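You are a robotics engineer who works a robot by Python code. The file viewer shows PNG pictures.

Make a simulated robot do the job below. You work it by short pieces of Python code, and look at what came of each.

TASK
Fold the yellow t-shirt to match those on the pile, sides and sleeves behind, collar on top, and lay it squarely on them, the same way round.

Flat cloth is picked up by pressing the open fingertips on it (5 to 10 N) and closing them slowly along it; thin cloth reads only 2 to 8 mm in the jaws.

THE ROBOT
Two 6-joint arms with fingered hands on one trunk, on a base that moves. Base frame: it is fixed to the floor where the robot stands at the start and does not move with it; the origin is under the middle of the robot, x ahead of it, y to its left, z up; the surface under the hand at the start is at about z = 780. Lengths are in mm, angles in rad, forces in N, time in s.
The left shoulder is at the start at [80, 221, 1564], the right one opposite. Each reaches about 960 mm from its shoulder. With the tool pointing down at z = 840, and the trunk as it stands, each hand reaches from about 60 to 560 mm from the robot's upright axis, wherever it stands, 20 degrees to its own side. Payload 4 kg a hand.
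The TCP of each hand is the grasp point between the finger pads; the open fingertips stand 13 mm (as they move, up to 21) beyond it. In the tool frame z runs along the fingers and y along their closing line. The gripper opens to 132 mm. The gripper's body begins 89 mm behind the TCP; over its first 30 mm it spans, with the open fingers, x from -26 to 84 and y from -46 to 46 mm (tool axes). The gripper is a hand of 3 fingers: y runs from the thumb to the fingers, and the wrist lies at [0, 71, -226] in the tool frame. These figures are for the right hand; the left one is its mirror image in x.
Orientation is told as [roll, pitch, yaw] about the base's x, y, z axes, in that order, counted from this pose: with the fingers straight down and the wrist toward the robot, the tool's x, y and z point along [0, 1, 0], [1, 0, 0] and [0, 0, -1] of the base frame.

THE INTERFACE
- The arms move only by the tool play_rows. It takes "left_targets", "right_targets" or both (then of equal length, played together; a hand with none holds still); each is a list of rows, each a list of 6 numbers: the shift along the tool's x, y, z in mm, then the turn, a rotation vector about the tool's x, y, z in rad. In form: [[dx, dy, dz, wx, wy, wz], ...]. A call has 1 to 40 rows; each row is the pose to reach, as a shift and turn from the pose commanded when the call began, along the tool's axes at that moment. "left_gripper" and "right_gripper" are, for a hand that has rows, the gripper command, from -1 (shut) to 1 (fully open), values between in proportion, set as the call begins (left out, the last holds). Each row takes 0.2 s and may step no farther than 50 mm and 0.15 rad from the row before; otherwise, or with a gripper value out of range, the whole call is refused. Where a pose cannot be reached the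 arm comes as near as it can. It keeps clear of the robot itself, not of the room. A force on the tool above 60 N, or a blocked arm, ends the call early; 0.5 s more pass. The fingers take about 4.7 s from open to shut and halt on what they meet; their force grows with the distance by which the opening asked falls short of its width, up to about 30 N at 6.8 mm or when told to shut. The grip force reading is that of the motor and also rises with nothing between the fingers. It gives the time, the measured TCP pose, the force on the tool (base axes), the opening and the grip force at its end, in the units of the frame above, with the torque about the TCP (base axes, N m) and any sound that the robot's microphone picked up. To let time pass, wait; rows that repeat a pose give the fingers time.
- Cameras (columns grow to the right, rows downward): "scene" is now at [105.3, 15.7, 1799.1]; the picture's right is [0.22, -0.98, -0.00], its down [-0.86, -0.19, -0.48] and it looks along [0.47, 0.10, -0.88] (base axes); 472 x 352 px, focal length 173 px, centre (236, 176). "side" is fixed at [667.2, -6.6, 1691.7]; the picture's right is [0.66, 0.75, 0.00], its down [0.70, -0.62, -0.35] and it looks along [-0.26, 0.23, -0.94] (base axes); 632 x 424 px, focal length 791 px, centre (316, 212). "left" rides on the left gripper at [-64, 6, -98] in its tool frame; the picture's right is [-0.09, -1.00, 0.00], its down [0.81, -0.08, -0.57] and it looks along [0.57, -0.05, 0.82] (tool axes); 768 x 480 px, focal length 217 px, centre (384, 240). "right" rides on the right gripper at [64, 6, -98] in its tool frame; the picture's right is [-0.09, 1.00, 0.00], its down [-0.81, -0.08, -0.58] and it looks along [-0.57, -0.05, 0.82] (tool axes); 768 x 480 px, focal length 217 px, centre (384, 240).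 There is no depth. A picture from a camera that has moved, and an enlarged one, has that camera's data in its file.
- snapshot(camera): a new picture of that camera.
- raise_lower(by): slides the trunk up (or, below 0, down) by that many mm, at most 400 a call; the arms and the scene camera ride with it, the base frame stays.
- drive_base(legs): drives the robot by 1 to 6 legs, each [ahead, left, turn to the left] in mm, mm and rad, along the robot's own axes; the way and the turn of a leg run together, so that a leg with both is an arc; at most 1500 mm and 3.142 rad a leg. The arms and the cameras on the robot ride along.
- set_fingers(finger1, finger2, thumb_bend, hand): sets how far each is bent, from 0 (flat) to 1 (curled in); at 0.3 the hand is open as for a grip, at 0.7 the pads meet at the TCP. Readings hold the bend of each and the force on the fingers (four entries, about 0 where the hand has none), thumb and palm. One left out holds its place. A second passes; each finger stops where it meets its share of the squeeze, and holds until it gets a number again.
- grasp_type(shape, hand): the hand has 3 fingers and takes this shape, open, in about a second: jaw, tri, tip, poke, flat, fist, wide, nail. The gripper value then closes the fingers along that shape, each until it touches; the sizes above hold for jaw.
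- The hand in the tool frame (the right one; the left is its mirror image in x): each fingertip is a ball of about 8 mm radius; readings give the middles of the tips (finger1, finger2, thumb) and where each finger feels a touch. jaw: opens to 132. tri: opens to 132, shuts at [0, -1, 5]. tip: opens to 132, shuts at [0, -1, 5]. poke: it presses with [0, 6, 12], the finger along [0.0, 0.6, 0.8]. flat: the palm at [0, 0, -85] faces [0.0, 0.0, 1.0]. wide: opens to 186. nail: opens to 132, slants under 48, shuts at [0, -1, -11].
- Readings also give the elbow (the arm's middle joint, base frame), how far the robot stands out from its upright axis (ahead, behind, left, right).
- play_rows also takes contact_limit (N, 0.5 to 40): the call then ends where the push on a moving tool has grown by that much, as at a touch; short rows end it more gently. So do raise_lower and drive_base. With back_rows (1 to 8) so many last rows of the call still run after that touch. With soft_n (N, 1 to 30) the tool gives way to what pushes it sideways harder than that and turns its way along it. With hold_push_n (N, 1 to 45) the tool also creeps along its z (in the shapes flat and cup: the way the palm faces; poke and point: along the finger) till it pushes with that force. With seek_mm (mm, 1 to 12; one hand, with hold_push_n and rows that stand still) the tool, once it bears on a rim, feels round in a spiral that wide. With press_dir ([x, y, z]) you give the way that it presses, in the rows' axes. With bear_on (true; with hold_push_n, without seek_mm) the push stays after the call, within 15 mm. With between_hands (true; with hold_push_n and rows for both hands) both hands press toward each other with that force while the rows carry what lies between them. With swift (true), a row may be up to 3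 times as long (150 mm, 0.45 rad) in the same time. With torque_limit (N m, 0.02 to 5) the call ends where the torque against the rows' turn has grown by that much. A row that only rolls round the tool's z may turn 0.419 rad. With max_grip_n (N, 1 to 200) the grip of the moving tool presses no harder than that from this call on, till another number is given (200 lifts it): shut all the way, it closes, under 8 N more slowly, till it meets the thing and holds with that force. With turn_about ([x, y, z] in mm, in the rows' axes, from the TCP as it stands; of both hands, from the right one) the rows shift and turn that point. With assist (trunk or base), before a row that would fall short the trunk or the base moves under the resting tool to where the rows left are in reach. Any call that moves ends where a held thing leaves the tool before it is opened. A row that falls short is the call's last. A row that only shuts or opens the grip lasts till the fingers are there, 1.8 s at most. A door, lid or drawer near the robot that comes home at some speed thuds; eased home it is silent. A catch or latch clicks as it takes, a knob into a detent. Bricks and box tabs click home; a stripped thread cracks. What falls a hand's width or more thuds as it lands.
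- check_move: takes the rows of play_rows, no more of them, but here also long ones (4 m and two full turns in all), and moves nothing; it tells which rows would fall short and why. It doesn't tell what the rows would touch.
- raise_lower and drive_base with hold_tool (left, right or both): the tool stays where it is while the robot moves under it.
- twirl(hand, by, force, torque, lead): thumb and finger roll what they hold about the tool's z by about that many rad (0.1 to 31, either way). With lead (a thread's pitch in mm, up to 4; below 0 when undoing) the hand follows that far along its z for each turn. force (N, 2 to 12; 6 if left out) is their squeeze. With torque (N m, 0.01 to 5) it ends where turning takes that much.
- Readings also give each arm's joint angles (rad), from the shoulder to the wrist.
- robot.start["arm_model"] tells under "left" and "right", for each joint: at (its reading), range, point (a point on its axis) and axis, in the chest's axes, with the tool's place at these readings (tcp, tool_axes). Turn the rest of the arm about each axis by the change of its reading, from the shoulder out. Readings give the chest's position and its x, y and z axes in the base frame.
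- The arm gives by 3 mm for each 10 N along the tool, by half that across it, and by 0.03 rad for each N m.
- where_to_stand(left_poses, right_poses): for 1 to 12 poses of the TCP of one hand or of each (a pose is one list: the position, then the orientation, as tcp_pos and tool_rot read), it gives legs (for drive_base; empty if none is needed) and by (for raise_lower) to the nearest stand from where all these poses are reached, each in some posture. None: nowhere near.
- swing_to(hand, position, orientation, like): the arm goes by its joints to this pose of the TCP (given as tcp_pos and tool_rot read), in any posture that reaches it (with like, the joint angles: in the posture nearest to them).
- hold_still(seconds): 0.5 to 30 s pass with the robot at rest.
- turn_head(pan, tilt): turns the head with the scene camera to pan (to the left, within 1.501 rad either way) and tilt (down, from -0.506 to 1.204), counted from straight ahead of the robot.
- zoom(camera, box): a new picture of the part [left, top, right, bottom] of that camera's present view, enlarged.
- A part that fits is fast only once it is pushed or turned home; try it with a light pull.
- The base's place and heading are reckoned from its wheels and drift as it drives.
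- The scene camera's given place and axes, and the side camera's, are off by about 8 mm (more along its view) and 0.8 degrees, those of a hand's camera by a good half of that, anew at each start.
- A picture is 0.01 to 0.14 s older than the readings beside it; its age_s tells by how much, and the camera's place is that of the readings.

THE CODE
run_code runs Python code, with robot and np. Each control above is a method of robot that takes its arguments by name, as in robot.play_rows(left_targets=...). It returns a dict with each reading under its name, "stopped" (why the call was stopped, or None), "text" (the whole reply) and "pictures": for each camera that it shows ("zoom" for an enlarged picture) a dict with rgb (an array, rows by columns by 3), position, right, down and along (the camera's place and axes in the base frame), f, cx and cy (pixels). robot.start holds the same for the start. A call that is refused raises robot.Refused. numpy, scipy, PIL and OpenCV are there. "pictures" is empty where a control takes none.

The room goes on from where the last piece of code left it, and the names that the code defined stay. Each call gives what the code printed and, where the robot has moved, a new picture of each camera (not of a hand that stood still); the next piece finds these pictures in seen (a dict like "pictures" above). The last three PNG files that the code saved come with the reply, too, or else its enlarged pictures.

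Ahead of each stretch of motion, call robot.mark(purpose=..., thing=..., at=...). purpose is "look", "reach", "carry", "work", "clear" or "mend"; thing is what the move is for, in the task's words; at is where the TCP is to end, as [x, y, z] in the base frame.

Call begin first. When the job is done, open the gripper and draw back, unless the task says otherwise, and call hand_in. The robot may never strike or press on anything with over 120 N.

Request:
begin()

```text
The code runs in /workdir/runs/start0.
t: 0.0
left_tcp_pos: [728.7, 221.1, 1032.8]
left_tool_rot: [0.0, -0.499, 0.0]
left_force: [0.0, 0.0, 0.0]
left_ft_torque: [0.0, 0.0, 0.0]
left_grip_width: 131.9
left_gripper_force: 0.0
left_shape: jaw
left_bend: [0.3, 0.3, 0.3]
left_finger forces: [0.0, 0.0, 0.1, 0.0, 0.0, 0.0]
left_fingertips: [[-11.9, 74.8, 5.1], [12.1, 74.2, 4.7], [0.6, -74.3, 3.3]]
left_joint angles: [0.0, 0.641, 0.0, 0.99, 0.0, -1.824, 0.0]
left_elbow: [334.0, 221.0, 1285.0]
right_tcp_pos: [632.0, -108.8, 997.7]
right_tool_rot: [0.0, 0.002, 0.0]
right_force: [0.0, 0.0, 0.0]
right_ft_torque: [0.0, 0.0, 0.0]
right_grip_width: 131.9
right_gripper_force: 0.0
right_shape: jaw
right_bend: [0.3, 0.3, 0.3]
right_finger forces: [0.0, 0.1, 0.0, 0.1, 0.0, 0.1]
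right_fingertips: [[12.1, 74.7, 5.1], [-11.8, 73.2, 5.6], [0.6, -74.8, 4.6]]
right_joint angles: [-0.178, 0.84, 0.0, 0.501, 0.127, -2.025, 0.194]
right_elbow: [379.0, -167.0, 1341.0]
trunk travel left (down, up): [-816.0, 24.0]
robot x, y, heading: [-1.9, -2.4, 0.002]
stands out: [810.0, 290.0, 290.0, 300.0]
chest position: [5.9, 0.5, 1563.4]
chest axes: [[1.0, 0.0, -0.0038], [0.0, 1.0, -0.0003], [0.0038, 0.0003, 1.0]]
head pan, tilt: [0.218, 1.07]
at 0 s; pictures: scene, right, left, side
```

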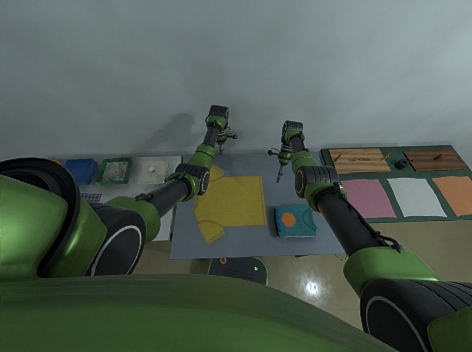

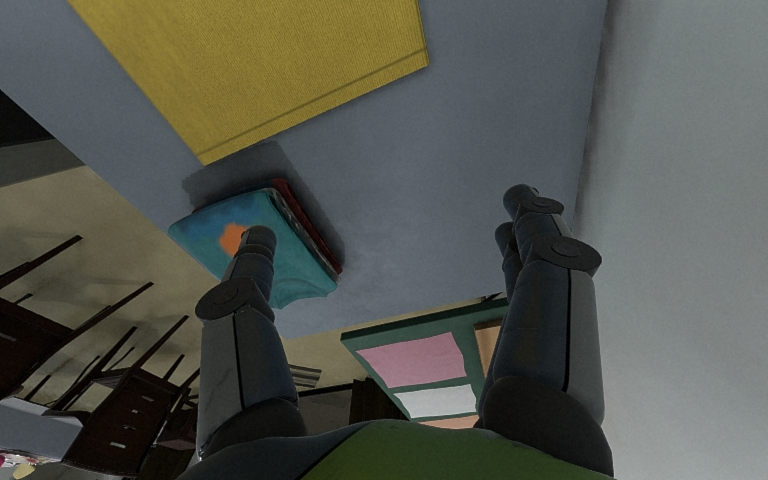

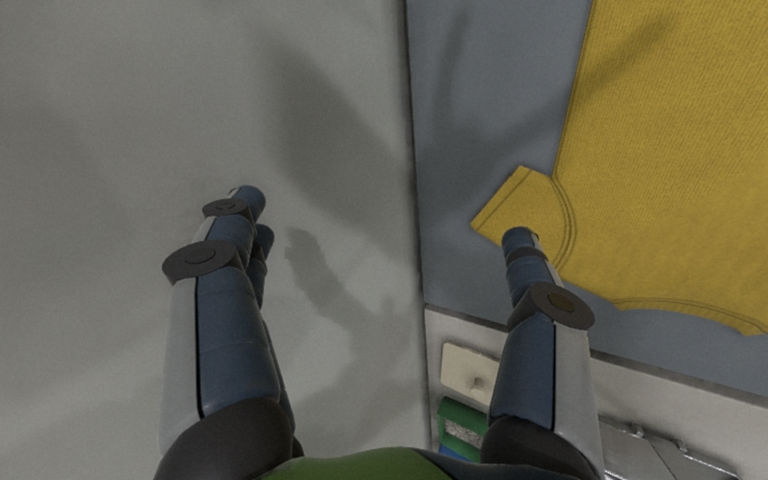

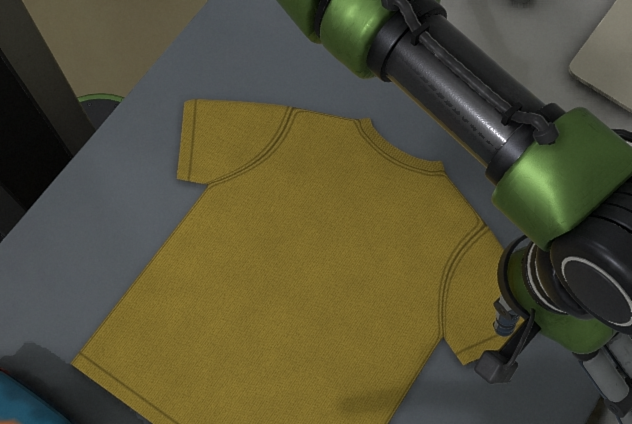

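```python
import numpy as np
from PIL import Image
print(robot.start.keys())
P=robot.start['pictures']
for k,v in P.items():
    print(k,{a:(b if a!='rgb' else b.shape) for a,b in v.items()})
z=robot.zoom(camera='scene',box=[160,140,340,275])
z1=z['pictures']['zoom']
print({a:(b if a!='rgb' else b.shape) for a,b in z1.items()})
z=robot.zoom(camera='scene',box=[260,190,330,245])
z2=z['pictures']['zoom']
z=robot.zoom(camera='right',box=[150,130,370,330])
z3=z['pictures']['zoom']
print(robot.start['arm_model'])
```

```text
dict_keys(['stopped', 'text', 't', 'left_tcp_pos', 'left_tool_rot', 'left_force', 'left_ft_torque', 'left_grip_width', 'left_gripper_force', 'left_shape', 'left_bend', 'left_finger forces', 'left_fingertips', 'left_joint angles', 'left_elbow', 'right_tcp_pos', 'right_tool_rot', 'right_force', 'right_ft_torque', 'right_grip_width', 'right_gripper_force', 'right_shape', 'right_bend', 'right_finger forces', 'right_fingertips', 'right_joint angles', 'right_elbow', 'trunk travel left (down, up)', 'robot x, y, heading', 'stands out', 'chest position', 'chest axes', 'head pan, tilt', 'pictures', 'arm_model'])
scene {'position': array([ 105.3,   15.7, 1799.1]), 'right': array([ 2.163e-01, -9.763e-01, -5.000e-04]), 'down': array([-0.8582, -0.1899, -0.4769]), 'along': array([ 0.4655,  0.1036, -0.879 ]), 'f': 173.2, 'cx': 236.0, 'cy': 176.0, 'age_s': 0.113, 'rgb': (352, 472, 3)}
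right {'position': array([ 639.2,  -44.9, 1095.9]), 'right': array([ 0.9956, -0.0946, -0.0032]), 'down': array([-0.0755, -0.8142,  0.5756]), 'along': array([-0.0571, -0.5728, -0.8177]), 'f': 216.6, 'cx': 384.0, 'cy': 240.0, 'age_s': 0.114, 'rgb': (480, 768, 3)}
left {'position': array([ 686.7,  157.9, 1122.5]), 'right': array([-0.875 , -0.0903, -0.4755]), 'down': array([-0.3391,  0.8154,  0.4691]), 'along': array([ 0.3454,  0.5717, -0.7442]), 'f': 216.6, 'cx': 384.0, 'cy': 240.0, 'age_s': 0.097, 'rgb': (480, 768, 3)}
side {'position': array([ 667.2,   -6.6, 1691.7]), 'right': array([0.6638, 0.7479, 0.    ]), 'down': array([ 0.6999, -0.6212, -0.3525]), 'along': array([-0.2637,  0.234 , -0.9358]), 'f': 791.2, 'cx': 316.0, 'cy': 212.0, 'age_s': 0.089, 'rgb': (424, 632, 3)}
{'position': array([ 105.3,   15.7, 1799.1]), 'right': array([ 2.163e-01, -9.763e-01, -5.000e-04]), 'down': array([-0.8582, -0.1899, -0.4769]), 'along': array([ 0.4655,  0.1036, -0.879 ]), 'f': 451.6, 'cx': 199.5, 'cy': 93.9, 'age_s': 0.113, 'rgb': (352, 472, 3)}
{'left': {'at': [0.0, 0.64001, 0.0, 0.98943, 0.0, -1.82457, 0.0], 'range': [[-1.8675, 1.8675], [-1.15192, 2.16421], [0.0, 0.0], [0.03491, 2.56563], [-2.86234, 2.86234], [-2.00713, 2.00713], [-3.00197, 3.00197]], 'point': [[73.7, 220.3, 104.1], [74.1, 220.3, 0.5], [141.6, 220.3, -89.5], [329.5, 220.4, -276.7], [441.1, 220.4, -307.7], [673.2, 220.4, -293.2], [659.9, 220.4, -362.0]], 'axis': [[-0.0038, -0.0003, 1.0], [-0.0001, -1.0, -0.0003], [0.0, 0.0, 0.0], [-0.0001, -1.0, -0.0003], [-0.9981, 0.0001, -0.0623], [-0.0001, -1.0, -0.0004], [0.1903, -0.0004, 0.9817]], 'slides': [False, False, False, False, False, False, False], 'tcp': [720.9, 220.4, -524.8], 'tool_axes': [[0.0001, 1.0, 0.0004], [0.8744, -0.0003, 0.4852], [0.4852, 0.0002, -0.8744]]}, 'right':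 {'at': [-0.1789, 0.83898, 0.0, 0.50091, 0.12671, -2.02545, 0.19321], 'range': [[-1.8675, 1.8675], [-1.15192, 2.16421], [0.0, 0.0], [0.03491, 2.56563], [-2.86234, 2.86234], [-2.00713, 2.00713], [-3.00197, 3.00197]], 'point': [[73.7, -221.4, 104.0], [74.1, -221.3, 0.4], [156.7, -206.4, -74.5], [374.4, -167.1, -220.9], [470.9, -149.7, -282.5], [693.9, -109.4, -334.9], [649.2, -109.5, -388.7]], 'axis': [[0.0038, 0.0003, -1.0], [0.1779, -0.9841, 0.0003], [0.0, 0.0, 0.0], [0.1779, -0.9841, 0.0003], [0.9588, 0.1732, -0.2252], [0.1485, -0.9813, -0.1227], [-0.6387, -0.0004, -0.7695]], 'slides': [False, False, False, False, False, False, False], 'tcp': [624.4, -109.5, -560.9], 'tool_axes': [[-0.0008, 1.0, 0.0001], [1.0, 0.0008, 0.0053], [0.0053, 0.0001, -1.0]]}}
at 0 s; pictures: 002_zoom.png, 003_zoom.png, 004_zoom.png
```

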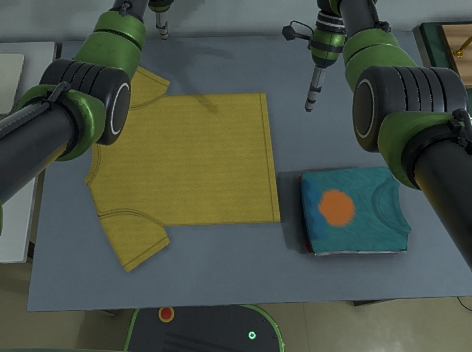

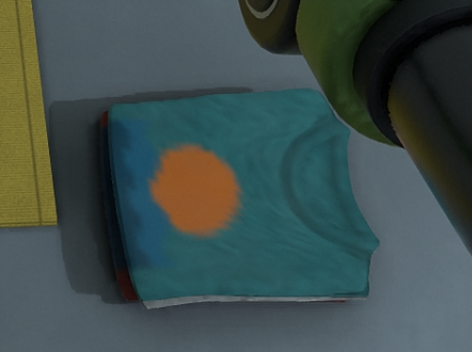

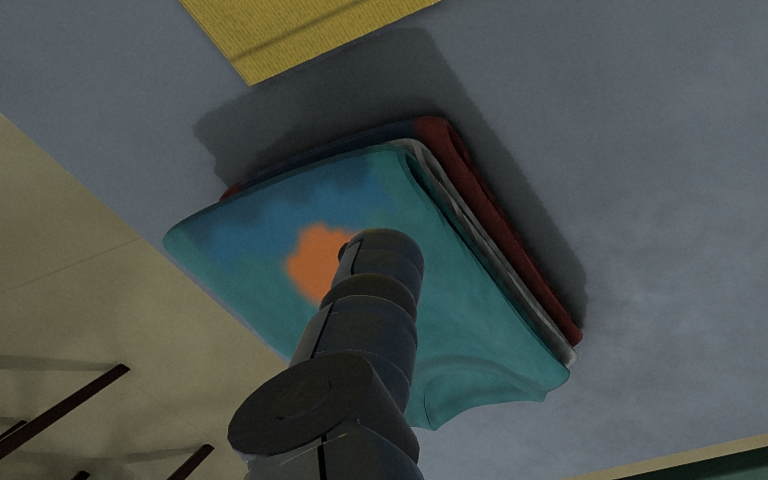

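```python
import cv2
def ray(c,u,v):
    d=c['along']+c['right']*(u-c['cx'])/c['f']+c['down']*(v-c['cy'])/c['f']
    return d/np.linalg.norm(d)
def bp(c,u,v,z=780):
    d=ray(c,u,v); return c['position']+d*(z-c['position'][2])/d[2]
def proj(c,p):
    q=np.asarray(p,float)-c['position']
    return np.stack([c['cx']+c['f']*(q@c['right'])/(q@c['along']),c['cy']+c['f']*(q@c['down'])/(q@c['along'])],-1)
def ortho(c,x0,x1,y0,y1,z=780,s=1.0,grid=100):
    # up = +x, left = +y
    xs=np.arange(x1,x0,-1/s); ys=np.arange(y1,y0,-1/s)
    X,Y=np.meshgrid(xs,ys,indexing='ij')
    p=np.stack([X,Y,np.full_like(X,z)],-1)
    uv=proj(c,p).astype(np.float32)
    im=cv2.remap(np.ascontiguousarray(c['rgb']),uv[...,0]-0.5,uv[...,1]-0.5,cv2.INTER_CUBIC)
    im[((p-c['position'])@c['along'])<0]=0
    if grid:
        ov=im.copy()
        for x in range(int(np.ceil(x0/grid))*grid,int(x1),grid):
            r=int(round((x1-x)*s)); cv2.line(ov,(0,r),(im.shape[1],r),(255,255,255),1)
        for y in range(int(np.ceil(y0/grid))*grid,int(y1),grid):
            cc=int(round((y1-y)*s)); cv2.line(ov,(cc,0),(cc,im.shape[0]),(255,255,255),1)
        im=cv2.addWeighted(im,0.75,ov,0.25,0)
        for x in range(int(np.ceil(x0/grid))*grid,int(x1),grid):
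            r=int(round((x1-x)*s)); cv2.putText(im,str(x),(2,r-2),0,0.4,(255,255,255),1)
        for y in range(int(np.ceil(y0/grid))*grid,int(y1),grid):
            cc=int(round((y1-y)*s)); cv2.putText(im,str(y),(cc+2,12),0,0.4,(255,255,255),1)
    return im
def save(im,n): Image.fromarray(im).save(n)
save(ortho(z1,150,900,-600,550),'o1.png')
save(ortho(P['side'],150,900,-600,550),'o2.png')
save(ortho(P['right'],150,900,-600,550),'o3.png')
```

```text
at 0 s; pictures: o1.png, o2.png, o3.png
```

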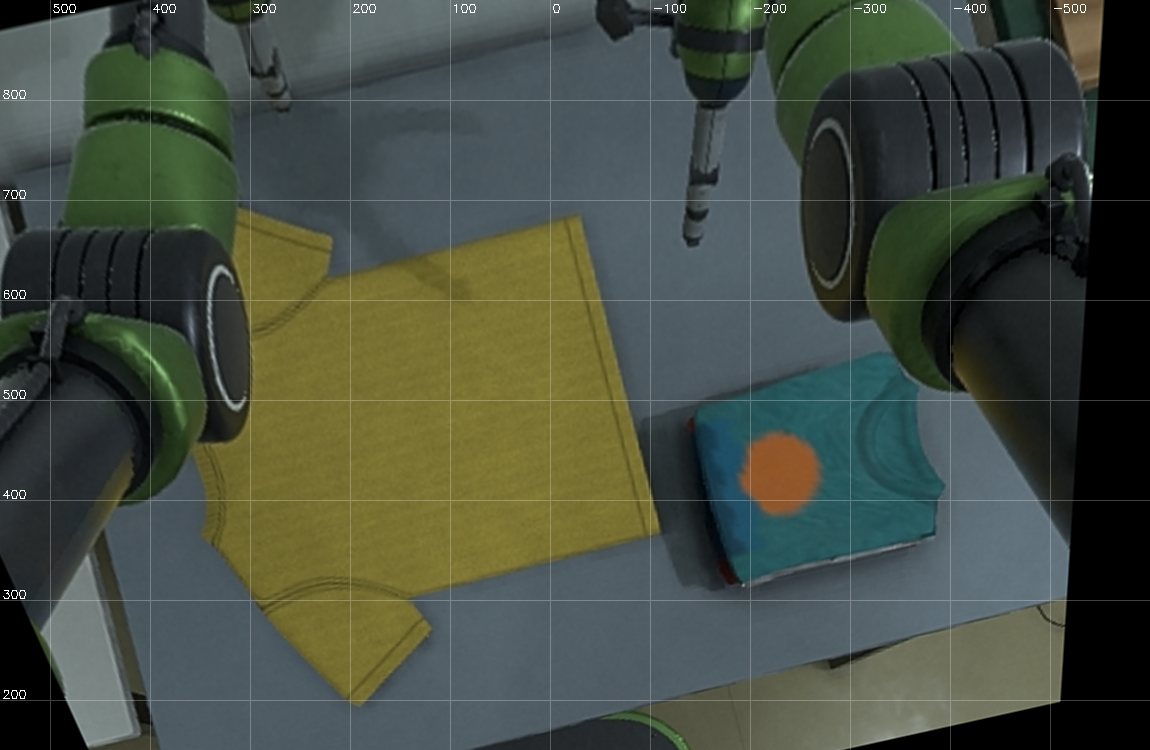

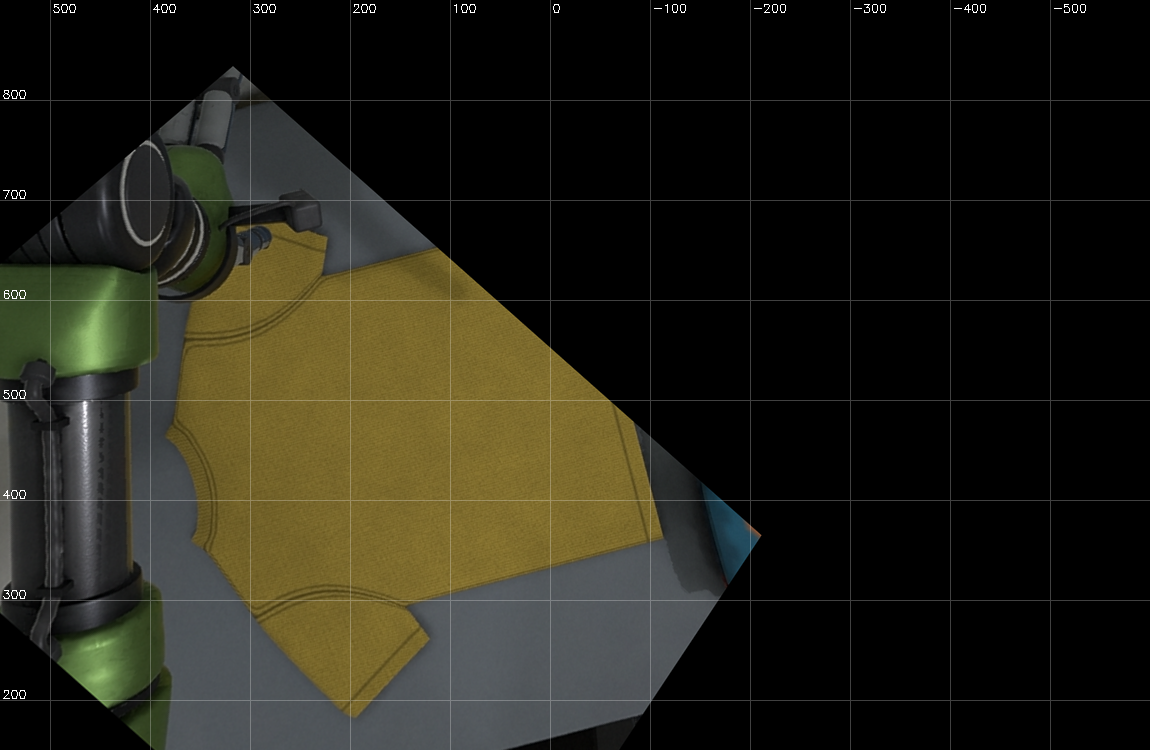

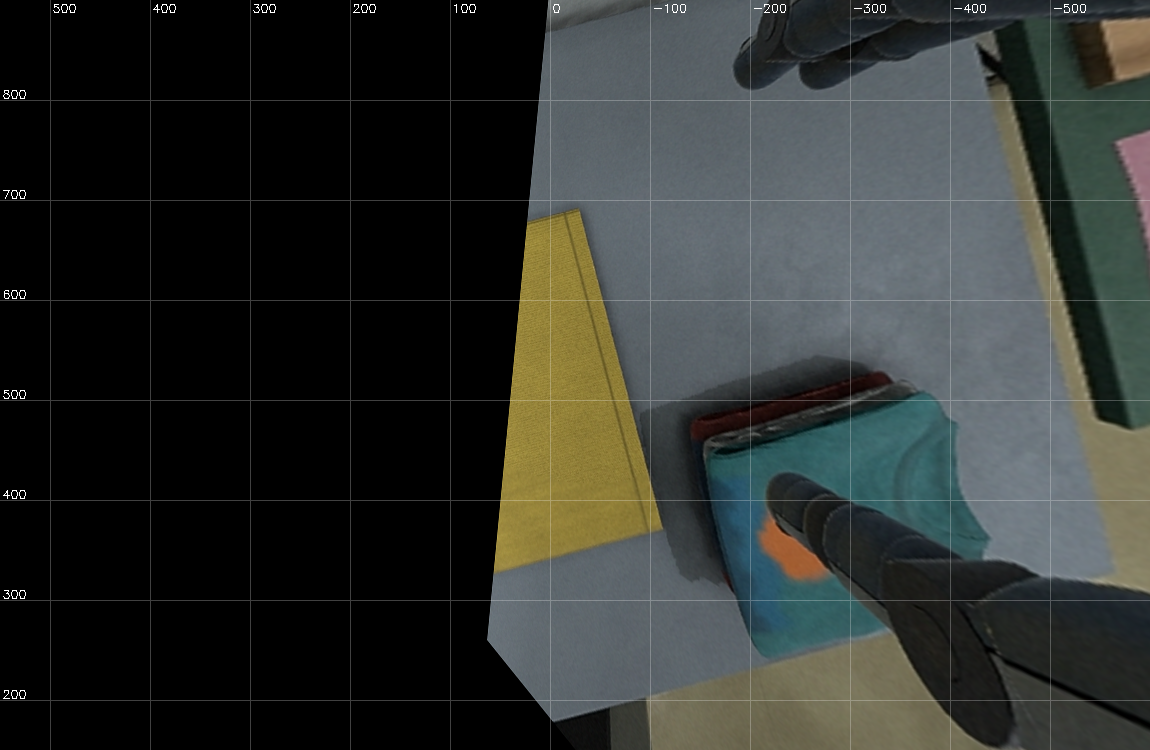

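```python
a=robot.zoom(camera='side',box=[330,90,480,200])['pictures']['zoom']
b=robot.zoom(camera='right',box=[240,165,360,285])['pictures']['zoom']
c=robot.zoom(camera='left',box=[560,240,768,380])['pictures']['zoom']
```

```text
at 0 s; pictures: 005_zoom.png, 006_zoom.png, 007_zoom.png
```

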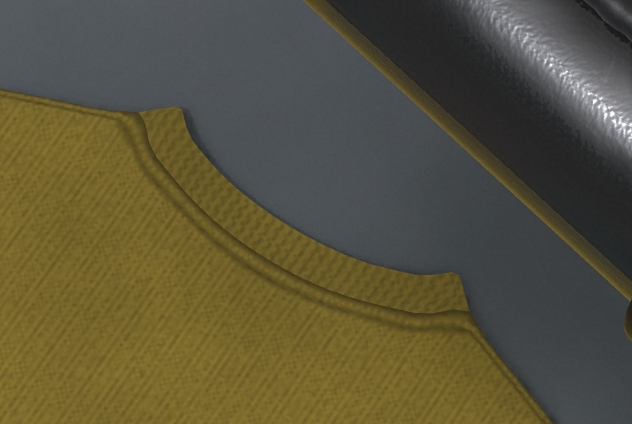

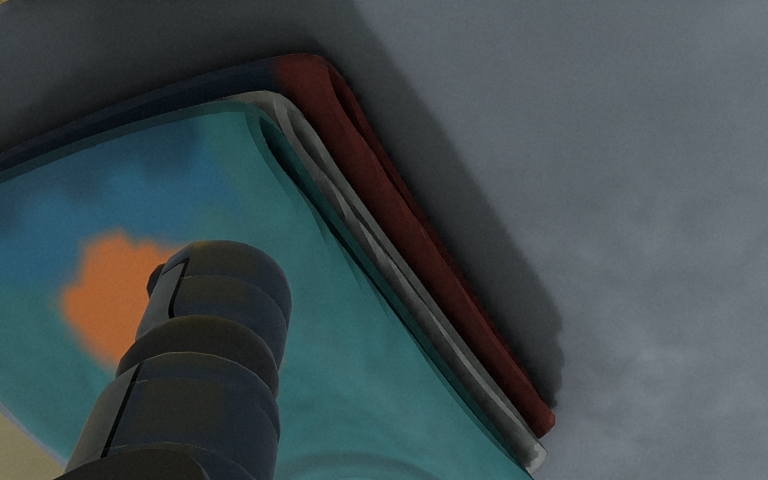

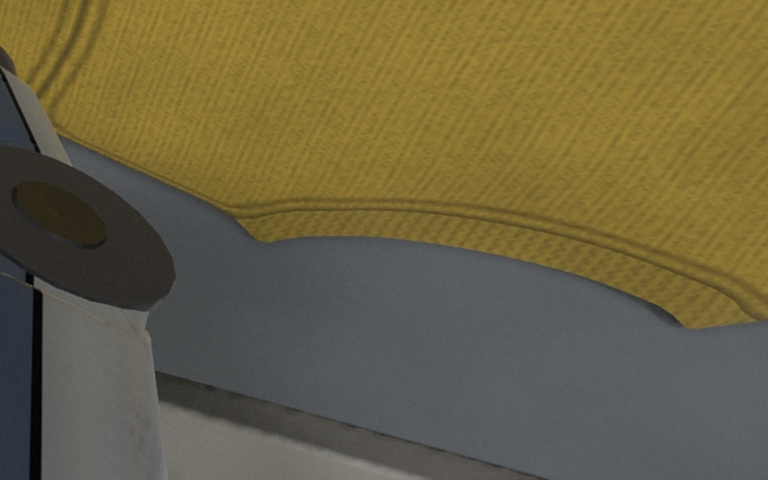

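```python
def tri(obs):
    A=np.zeros((3,3));B=np.zeros(3)
    for c,u,v in obs:
        d=ray(c,u,v);M=np.eye(3)-np.outer(d,d);A+=M;B+=M@c['position']
    p=np.linalg.solve(A,B)
    return p.round(1),[round(float(np.linalg.norm(np.cross(p-c['position'],ray(c,u,v)))),1) for c,u,v in obs]
for n,a_,b_ in [('nearL',(147,306),(165,240)),('farL',(112,105),(400,151)),('farR',(318,89),(568,375)),('farneck',(350,128),(545,401)),('nearneck',(379,243),(436,430)),('sun top',(185,145),(340,228)),('hemnear',(57,226),(250,86))]:
    print(n,tri([(z2,*a_),(z3,*b_)]))
S=P['side'];R=P['right'];L=P['left']
print('hem near',tri([(S,72,364),(R,204,165)]), bp(S,72,364),bp(R,204,165),bp(z1,280,222))
print('hem far',bp(R,428,66),bp(z1,266,93))
print('far armpit',tri([(S,443,338),(L,552,177)]),bp(S,443,338),bp(L,552,177))
print('far cuff low',tri([(S,464,365),(L,520,166)]),bp(S,464,365),bp(L,520,166))
print('far cuff top',bp(L,470,225))
print('far neck',tri([(a,458,272),(c,265,241)]),bp(a,458,272),bp(c,265,241))
print('near neck',tri([(a,182,107),(c,690,328)]),bp(a,182,107),bp(c,690,328))
for n,uv in [('near armpit',(208,184)),('near cuff low',(177,180)),('near cuff top',(185,100)),('near sh',(293,107)),('far sh',(485,224))]:
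    print(n,bp(S,*uv))
save(ortho(L,150,900,-100,550),'o1.png')
save(ortho(z2,250,600,-450,-50,z=830,s=2.5,grid=50),'o2.png')
save(ortho(z3,250,600,-450,-50,z=830,s=2.5,grid=50),'o3.png')
```

```text
nearL (array([ 305. , -186.5,  826.5]), [0.2, 0.2])
farL (array([ 473.6, -140.9,  827.4]), [2.2, 2.2])
farR (array([ 528. , -320.9,  831.2]), [0.8, 0.8])
farneck (array([ 500.5, -353.3,  824.7]), [2.1, 2.1])
nearneck (array([ 402.2, -379.4,  824.6]), [2.8, 2.8])
sun top (array([ 437.1, -188.6,  851.2]), [12.7, 12.7])
hemnear (array([ 367.6, -111.9,  775.4]), [1.2, 1.2])
hem near (array([ 358.7, -114. ,  764.4]), [0.2, 0.2]) [ 363.80501941 -111.97476634  780.        ] [ 371.89030468 -111.00440235  780.        ] [ 367.13758179 -109.17725005  780.        ]
hem far [689.96047306 -29.59526792 780.        ] [684.48236646 -30.47317614 780.        ]
far armpit (array([625.3, 226.2, 792.7]), [1.6, 1.6]) [625.20636308 227.88599463 780.        ] [622.38032944 230.40349516 780.        ]
far cuff low (array([662.8, 223.1, 786.5]), [1.1, 1.1]) [663.39826518 223.8523834  780.        ] [661.60420881 225.21019965 780.        ]
far cuff top [694.3159546  327.95737742 780.        ]
far neck (array([463.3, 386.4, 778.5]), [0.5, 0.5]) [463.84086725 386.24851165 780.        ] [464.10307404 384.83121019 780.        ]
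near neck (array([358.6, 360.8, 777.2]), [0.1, 0.1]) [359.59959888 359.87248004 780.        ] [361.26953291 359.06924855 780.        ]
near armpit [292.89418667 145.35670586 780.        ]
near cuff low [262.93917488 119.76709745 780.        ]
near cuff top [180.75267379 197.2736522  780.        ]
near sh [281.73063745 295.61623597 780.        ]
far sh [559.38491736 365.70471096 780.        ]
at 0 s; pictures: o1.png, o2.png, o3.png
```

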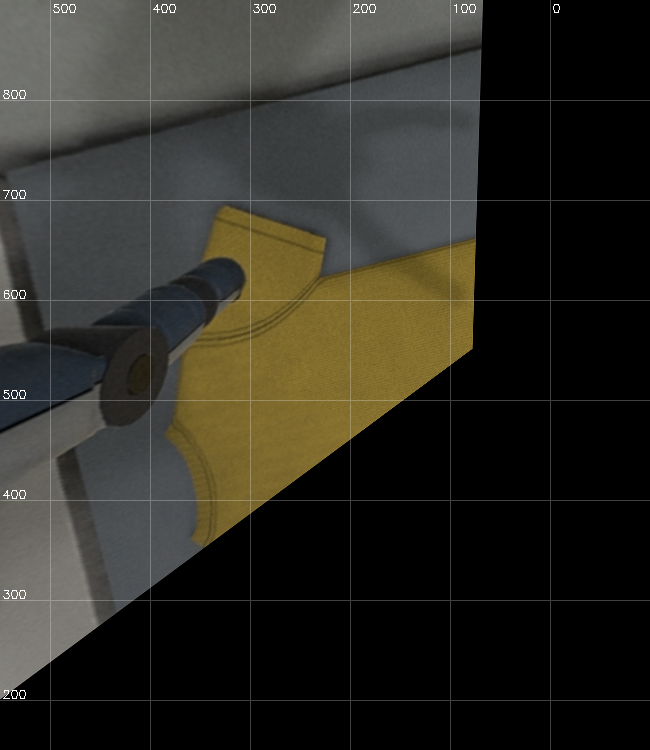

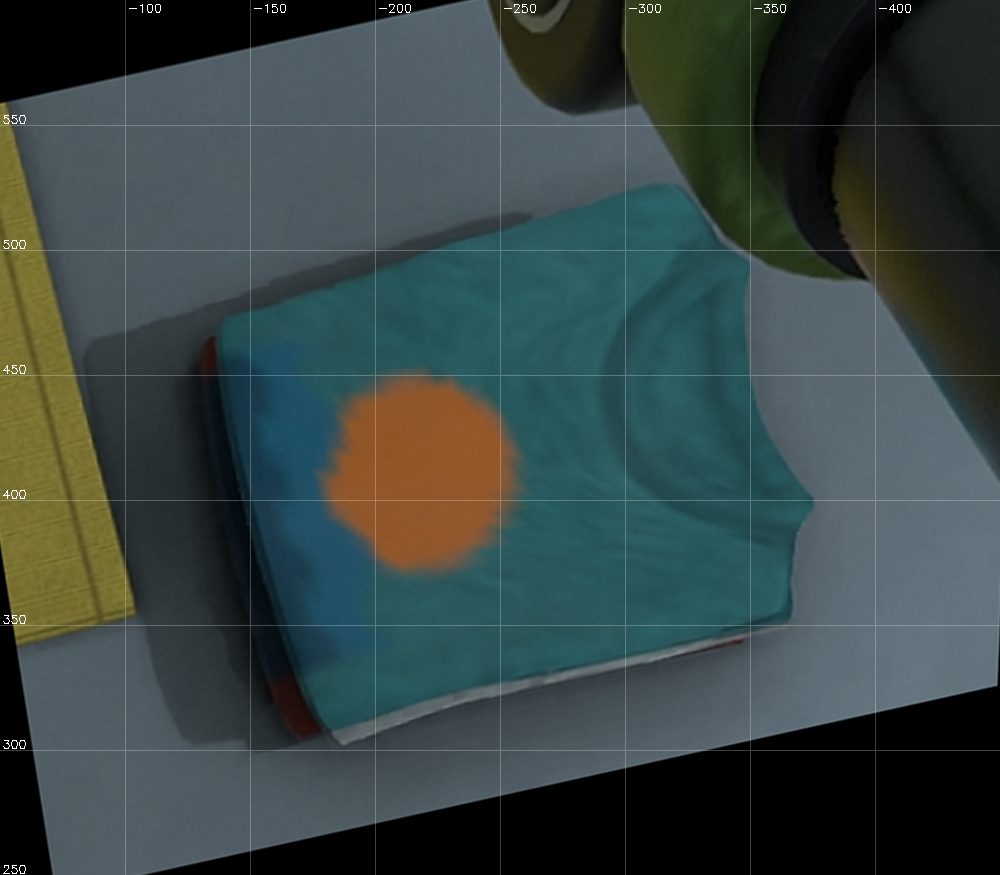

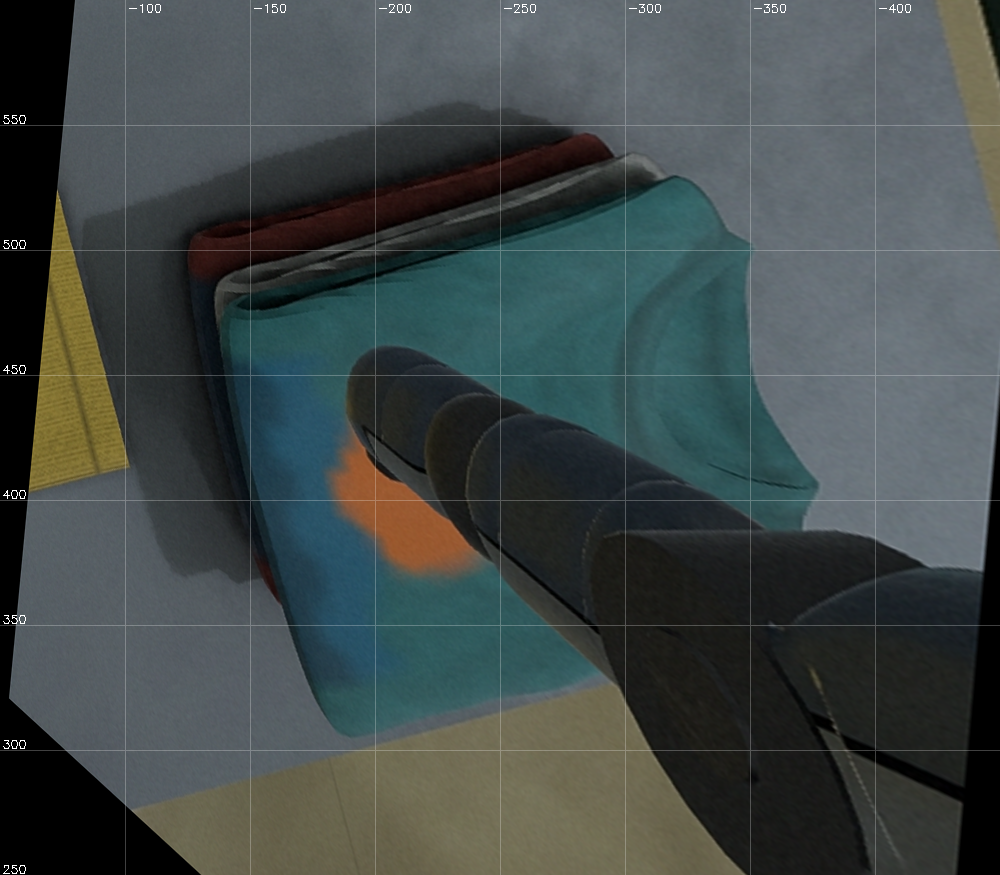

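```python
from scipy.spatial.transform import Rotation as Rot, Slerp
from scipy.optimize import least_squares
AM=robot.start['arm_model']; st=robot.start
R0=np.array([[0,1,0],[1,0,0],[0,0,-1.]]).T
def rpy2R(r): return Rot.from_euler('xyz',r).as_matrix()@R0
def R2rpy(R): return Rot.from_matrix(R@R0.T).as_euler('xyz')
print(rpy2R(st['left_tool_rot']).T)
def fk(h,q,chest):
    m=AM[h]; Rr=np.eye(3); t=np.zeros(3); pts=[]
    for i in range(7):
        p=np.array(m['point'][i]);ax=np.array(m['axis'][i],float)
        pts.append(Rr@p+t+chest)
        if np.linalg.norm(ax)<0.5: continue
        Ri=Rot.from_rotvec(ax/np.linalg.norm(ax)*(q[i]-m['at'][i])).as_matrix()
        t=Rr@(p-Ri@p)+t; Rr=Rr@Ri
    return Rr@np.array(m['tcp'])+t+chest, Rr@np.array(m['tool_axes']).T, np.array(pts)
idx=[0,1,3,4,5,6]
def ik(h,p,R,chest,q0):
    rg=np.array(AM[h]['range'])[idx]
    def f(x):
        q=np.zeros(7);q[idx]=x
        pp,RR,_=fk(h,q,chest)
        return np.r_[pp-p,200*Rot.from_matrix(RR@R.T).as_rotvec()]
    x0=np.clip(np.array(q0,float)[idx],rg[:,0]+1e-3,rg[:,1]-1e-3)
    s=least_squares(f,x0,bounds=(rg[:,0],rg[:,1]))
    q=np.zeros(7);q[idx]=s.x
    return q,np.linalg.norm(s.fun)
def ikall(h,p,R,chest,n=12):
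    rng=np.random.default_rng(0);rg=np.array(AM[h]['range']);out=[]
    for k in range(n):
        q0=np.array([0,0.3,0,1.2,0,0,0.]);q0[4:]=rng.uniform(rg[4:,0],rg[4:,1])
        q,e=ik(h,p,R,chest,q0)
        if e<1 and not any(np.abs(q-o).max()<0.05 for o in out): out.append(q)
    return out
TH=np.radians(14.2)
ev=np.array([np.cos(TH),np.sin(TH),0]);eu=np.array([-np.sin(TH),np.cos(TH),0]);ez=np.array([0,0,1.])
O=np.array([528,-70.5,0])-2*ev
def W(u,v,z): return O+u*eu+v*ev+z*ez
def UV(p): q=np.asarray(p)-O; return np.array([q@eu,q@ev,q[2]])
np.set_printoptions(precision=2,suppress=True,linewidth=150)
ch0=np.array(st['chest position'])
for dz in [-100,-200]:
  ch=ch0+[0,0,dz]
  for h,u,v in [('left',315,228),('left',315,-50),('left',315,-228),('right',20,145),('right',20,-145)]:
    for yaw in [0,90,-90,180]:
        s=ikall(h,W(u,v,795),rpy2R([0,0,TH+np.radians(yaw)]),ch,8)
        print(dz,h,u,v,yaw,[(q[idx],UV(fk(h,q,ch)[2][5]).round()) for q in s])
```

```text
[[ 0.          1.          0.        ]
 [ 0.87806155  0.          0.47854772]
 [ 0.47854772  0.         -0.87806155]]
-100 left 315 228 0 []
-100 left 315 228 90 []
-100 left 315 228 -90 []
-100 left 315 228 180 [(array([ 0.1 ,  0.47,  0.84, -0.16, -0.62, -2.89]), array([ 315.,  157., 1021.]))]
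-100 left 315 -50 0 []
-100 left 315 -50 90 [(array([ 0.23, -0.18,  1.66,  0.7 , -1.49,  1.53]), array([ 386.,  -50., 1021.])), (array([ 0.23, -0.17,  1.66, -2.44,  1.49, -1.61]), array([ 386.,  -50., 1021.]))]
-100 left 315 -50 -90 [(array([-0.2 , -0.09,  1.57, -0.63, -1.78, -1.17]), array([ 244.,  -50., 1021.])), (array([-0.2 , -0.09,  1.57,  2.51,  1.78,  1.97]), array([ 244.,  -50., 1021.]))]
-100 left 315 -50 180 [(array([-0.06, -0.33,  1.78, -0.28, -0.81, -2.7 ]), array([ 315., -121., 1021.])), (array([-0.07, -0.33,  1.78,  2.86,  0.81,  0.44]), array([ 315., -121., 1021.]))]
-100 left 315 -228 0 []
-100 left 315 -228 90 [(array([ 0.2 , -0.63,  1.96,  0.72, -1.36,  1.45]), array([ 386., -228., 1021.])), (array([ 0.2 , -0.63,  1.96, -2.43,  1.36, -1.69]), array([ 386., -228., 1021.]))]
-100 left 315 -228 -90 [(array([-0.6 , -0.46,  1.88, -0.47, -1.93, -0.78]), array([ 244., -228., 1021.])), (array([-0.6 , -0.46,  1.88,  2.67,  1.93,  2.36]), array([ 244., -228., 1021.]))]
-100 left 315 -228 180 [(array([-0.66, -0.72,  1.99, -0.68, -0.92, -1.91]), array([ 315., -299., 1021.])), (array([-0.66, -0.72,  1.99,  2.46,  0.93,  1.23]), array([ 315., -299., 1021.]))]
-100 right 20 145 0 []
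-100 right 20 145 90 []
-100 right 20 145 -90 []
-100 right 20 145 180 [(array([-0.35,  0.57,  0.65, -0.13, -0.54, -2.95]), array([  20.,   74., 1021.]))]
-100 right 20 -145 0 []
-100 right 20 -145 90 [(array([-0.62, -0.08,  1.56, -0.65, -1.74, -1.23]), array([  91., -145., 1021.])), (array([-0.62, -0.08,  1.56,  2.49,  1.74,  1.92]), array([  91., -145., 1021.]))]
-100 right 20 -145 -90 [(array([-0.2 , -0.14,  1.62,  0.7 , -1.54,  1.48]), array([ -51., -145., 1021.])), (array([-0.2 , -0.14,  1.62, -2.44,  1.54, -1.66]), array([ -51., -145., 1021.]))]
-100 right 20 -145 180 [(array([-0.47, -0.31,  1.77, -0.2 , -0.79, -2.83]), array([  20., -216., 1021.]))]
-200 left 315 228 0 []
-200 left 315 228 90 [(array([ 0.24,  0.62,  0.88, -2.44,  1.51, -1.61]), array([ 386.,  228., 1021.])), (array([ 0.24,  0.62,  0.88,  0.7 , -1.51,  1.53]), array([ 386.,  228., 1021.]))]
-200 left 315 228 -90 [(array([ 0.  ,  0.71,  0.72, -0.67, -1.62, -1.29]), array([ 244.,  228., 1021.])), (array([0.  , 0.71, 0.72, 2.47, 1.62, 1.85]), array([ 244.,  228., 1021.]))]
-200 left 315 228 180 [(array([ 0.1 ,  0.39,  1.25, -0.12, -0.96, -2.96]), array([ 315.,  157., 1021.]))]
-200 left 315 -50 0 []
-200 left 315 -50 90 [(array([ 0.23, -0.19,  1.96,  0.71, -1.71,  1.72]), array([ 386.,  -50., 1021.])), (array([ 0.23, -0.19,  1.96, -2.44,  1.71, -1.42]), array([ 386.,  -50., 1021.]))]
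-200 left 315 -50 -90 []
-200 left 315 -50 180 [(array([-0.06, -0.35,  2.09, -0.22, -1.08, -2.79]), array([ 315., -121., 1021.]))]
-200 left 315 -228 0 []
-200 left 315 -228 90 [(array([ 0.2 , -0.69,  2.28,  0.7 , -1.56,  1.62]), array([ 386., -228., 1021.])), (array([ 0.2 , -0.69,  2.28, -2.44,  1.56, -1.52]), array([ 386., -228., 1021.]))]
-200 left 315 -228 -90 []
-200 left 315 -228 180 [(array([-0.65, -0.8 ,  2.32, -0.59, -1.12, -2.09]), array([ 315., -299., 1021.])), (array([-0.66, -0.8 ,  2.32,  2.55,  1.12,  1.05]), array([ 315., -299., 1021.]))]
-200 right 20 145 0 []
-200 right 20 145 90 [(array([-0.45,  0.84,  0.47, -0.68, -1.5 , -1.25]), array([  91.,  145., 1021.])), (array([-0.45,  0.84,  0.48,  2.46,  1.51,  1.89]), array([  91.,  145., 1021.]))]
-200 right 20 145 -90 [(array([-0.22,  0.75,  0.65, -2.44,  1.46, -1.7 ]), array([ -51.,  145., 1021.])), (array([-0.22,  0.75,  0.65,  0.7 , -1.46,  1.44]), array([ -51.,  145., 1021.]))]
-200 right 20 145 180 []
-200 right 20 -145 0 []
-200 right 20 -145 90 [(array([-0.62, -0.09,  1.87, -0.7 , -1.97, -1.42]), array([  91., -145., 1021.])), (array([-0.62, -0.09,  1.87,  2.44,  1.97,  1.72]), array([  91., -145., 1021.]))]
-200 right 20 -145 -90 [(array([-0.2 , -0.15,  1.93,  0.71, -1.76,  1.67]), array([ -51., -145., 1021.])), (array([-0.2 , -0.15,  1.93, -2.43,  1.76, -1.47]), array([ -51., -145., 1021.]))]
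-200 right 20 -145 180 [(array([-0.47, -0.33,  2.08, -0.16, -1.07, -2.9 ]), array([  20., -216., 1021.]))]
at 0 s; pictures: none, as the robot has not moved
```

```python
def gam(im,g=0.6): return (255*(im/255.)**g).astype(np.uint8)
b1=robot.zoom(camera='right',box=[270,220,398,300])['pictures']['zoom']
b2=robot.zoom(camera='right',box=[220,160,348,240])['pictures']['zoom']
b3=robot.zoom(camera='scene',box=[258,192,337,251])['pictures']['zoom']
save(cv2.resize(gam(b1['rgb']),None,fx=1.6,fy=1.6,interpolation=cv2.INTER_CUBIC),'o1.png')
save(cv2.resize(gam(b2['rgb']),None,fx=1.6,fy=1.6,interpolation=cv2.INTER_CUBIC),'o2.png')
save(cv2.resize(gam(b3['rgb']),None,fx=2.5,fy=2.5,interpolation=cv2.INTER_CUBIC),'o3.png')
```

```text
at 0 s; pictures: o1.png, o2.png, o3.png
```

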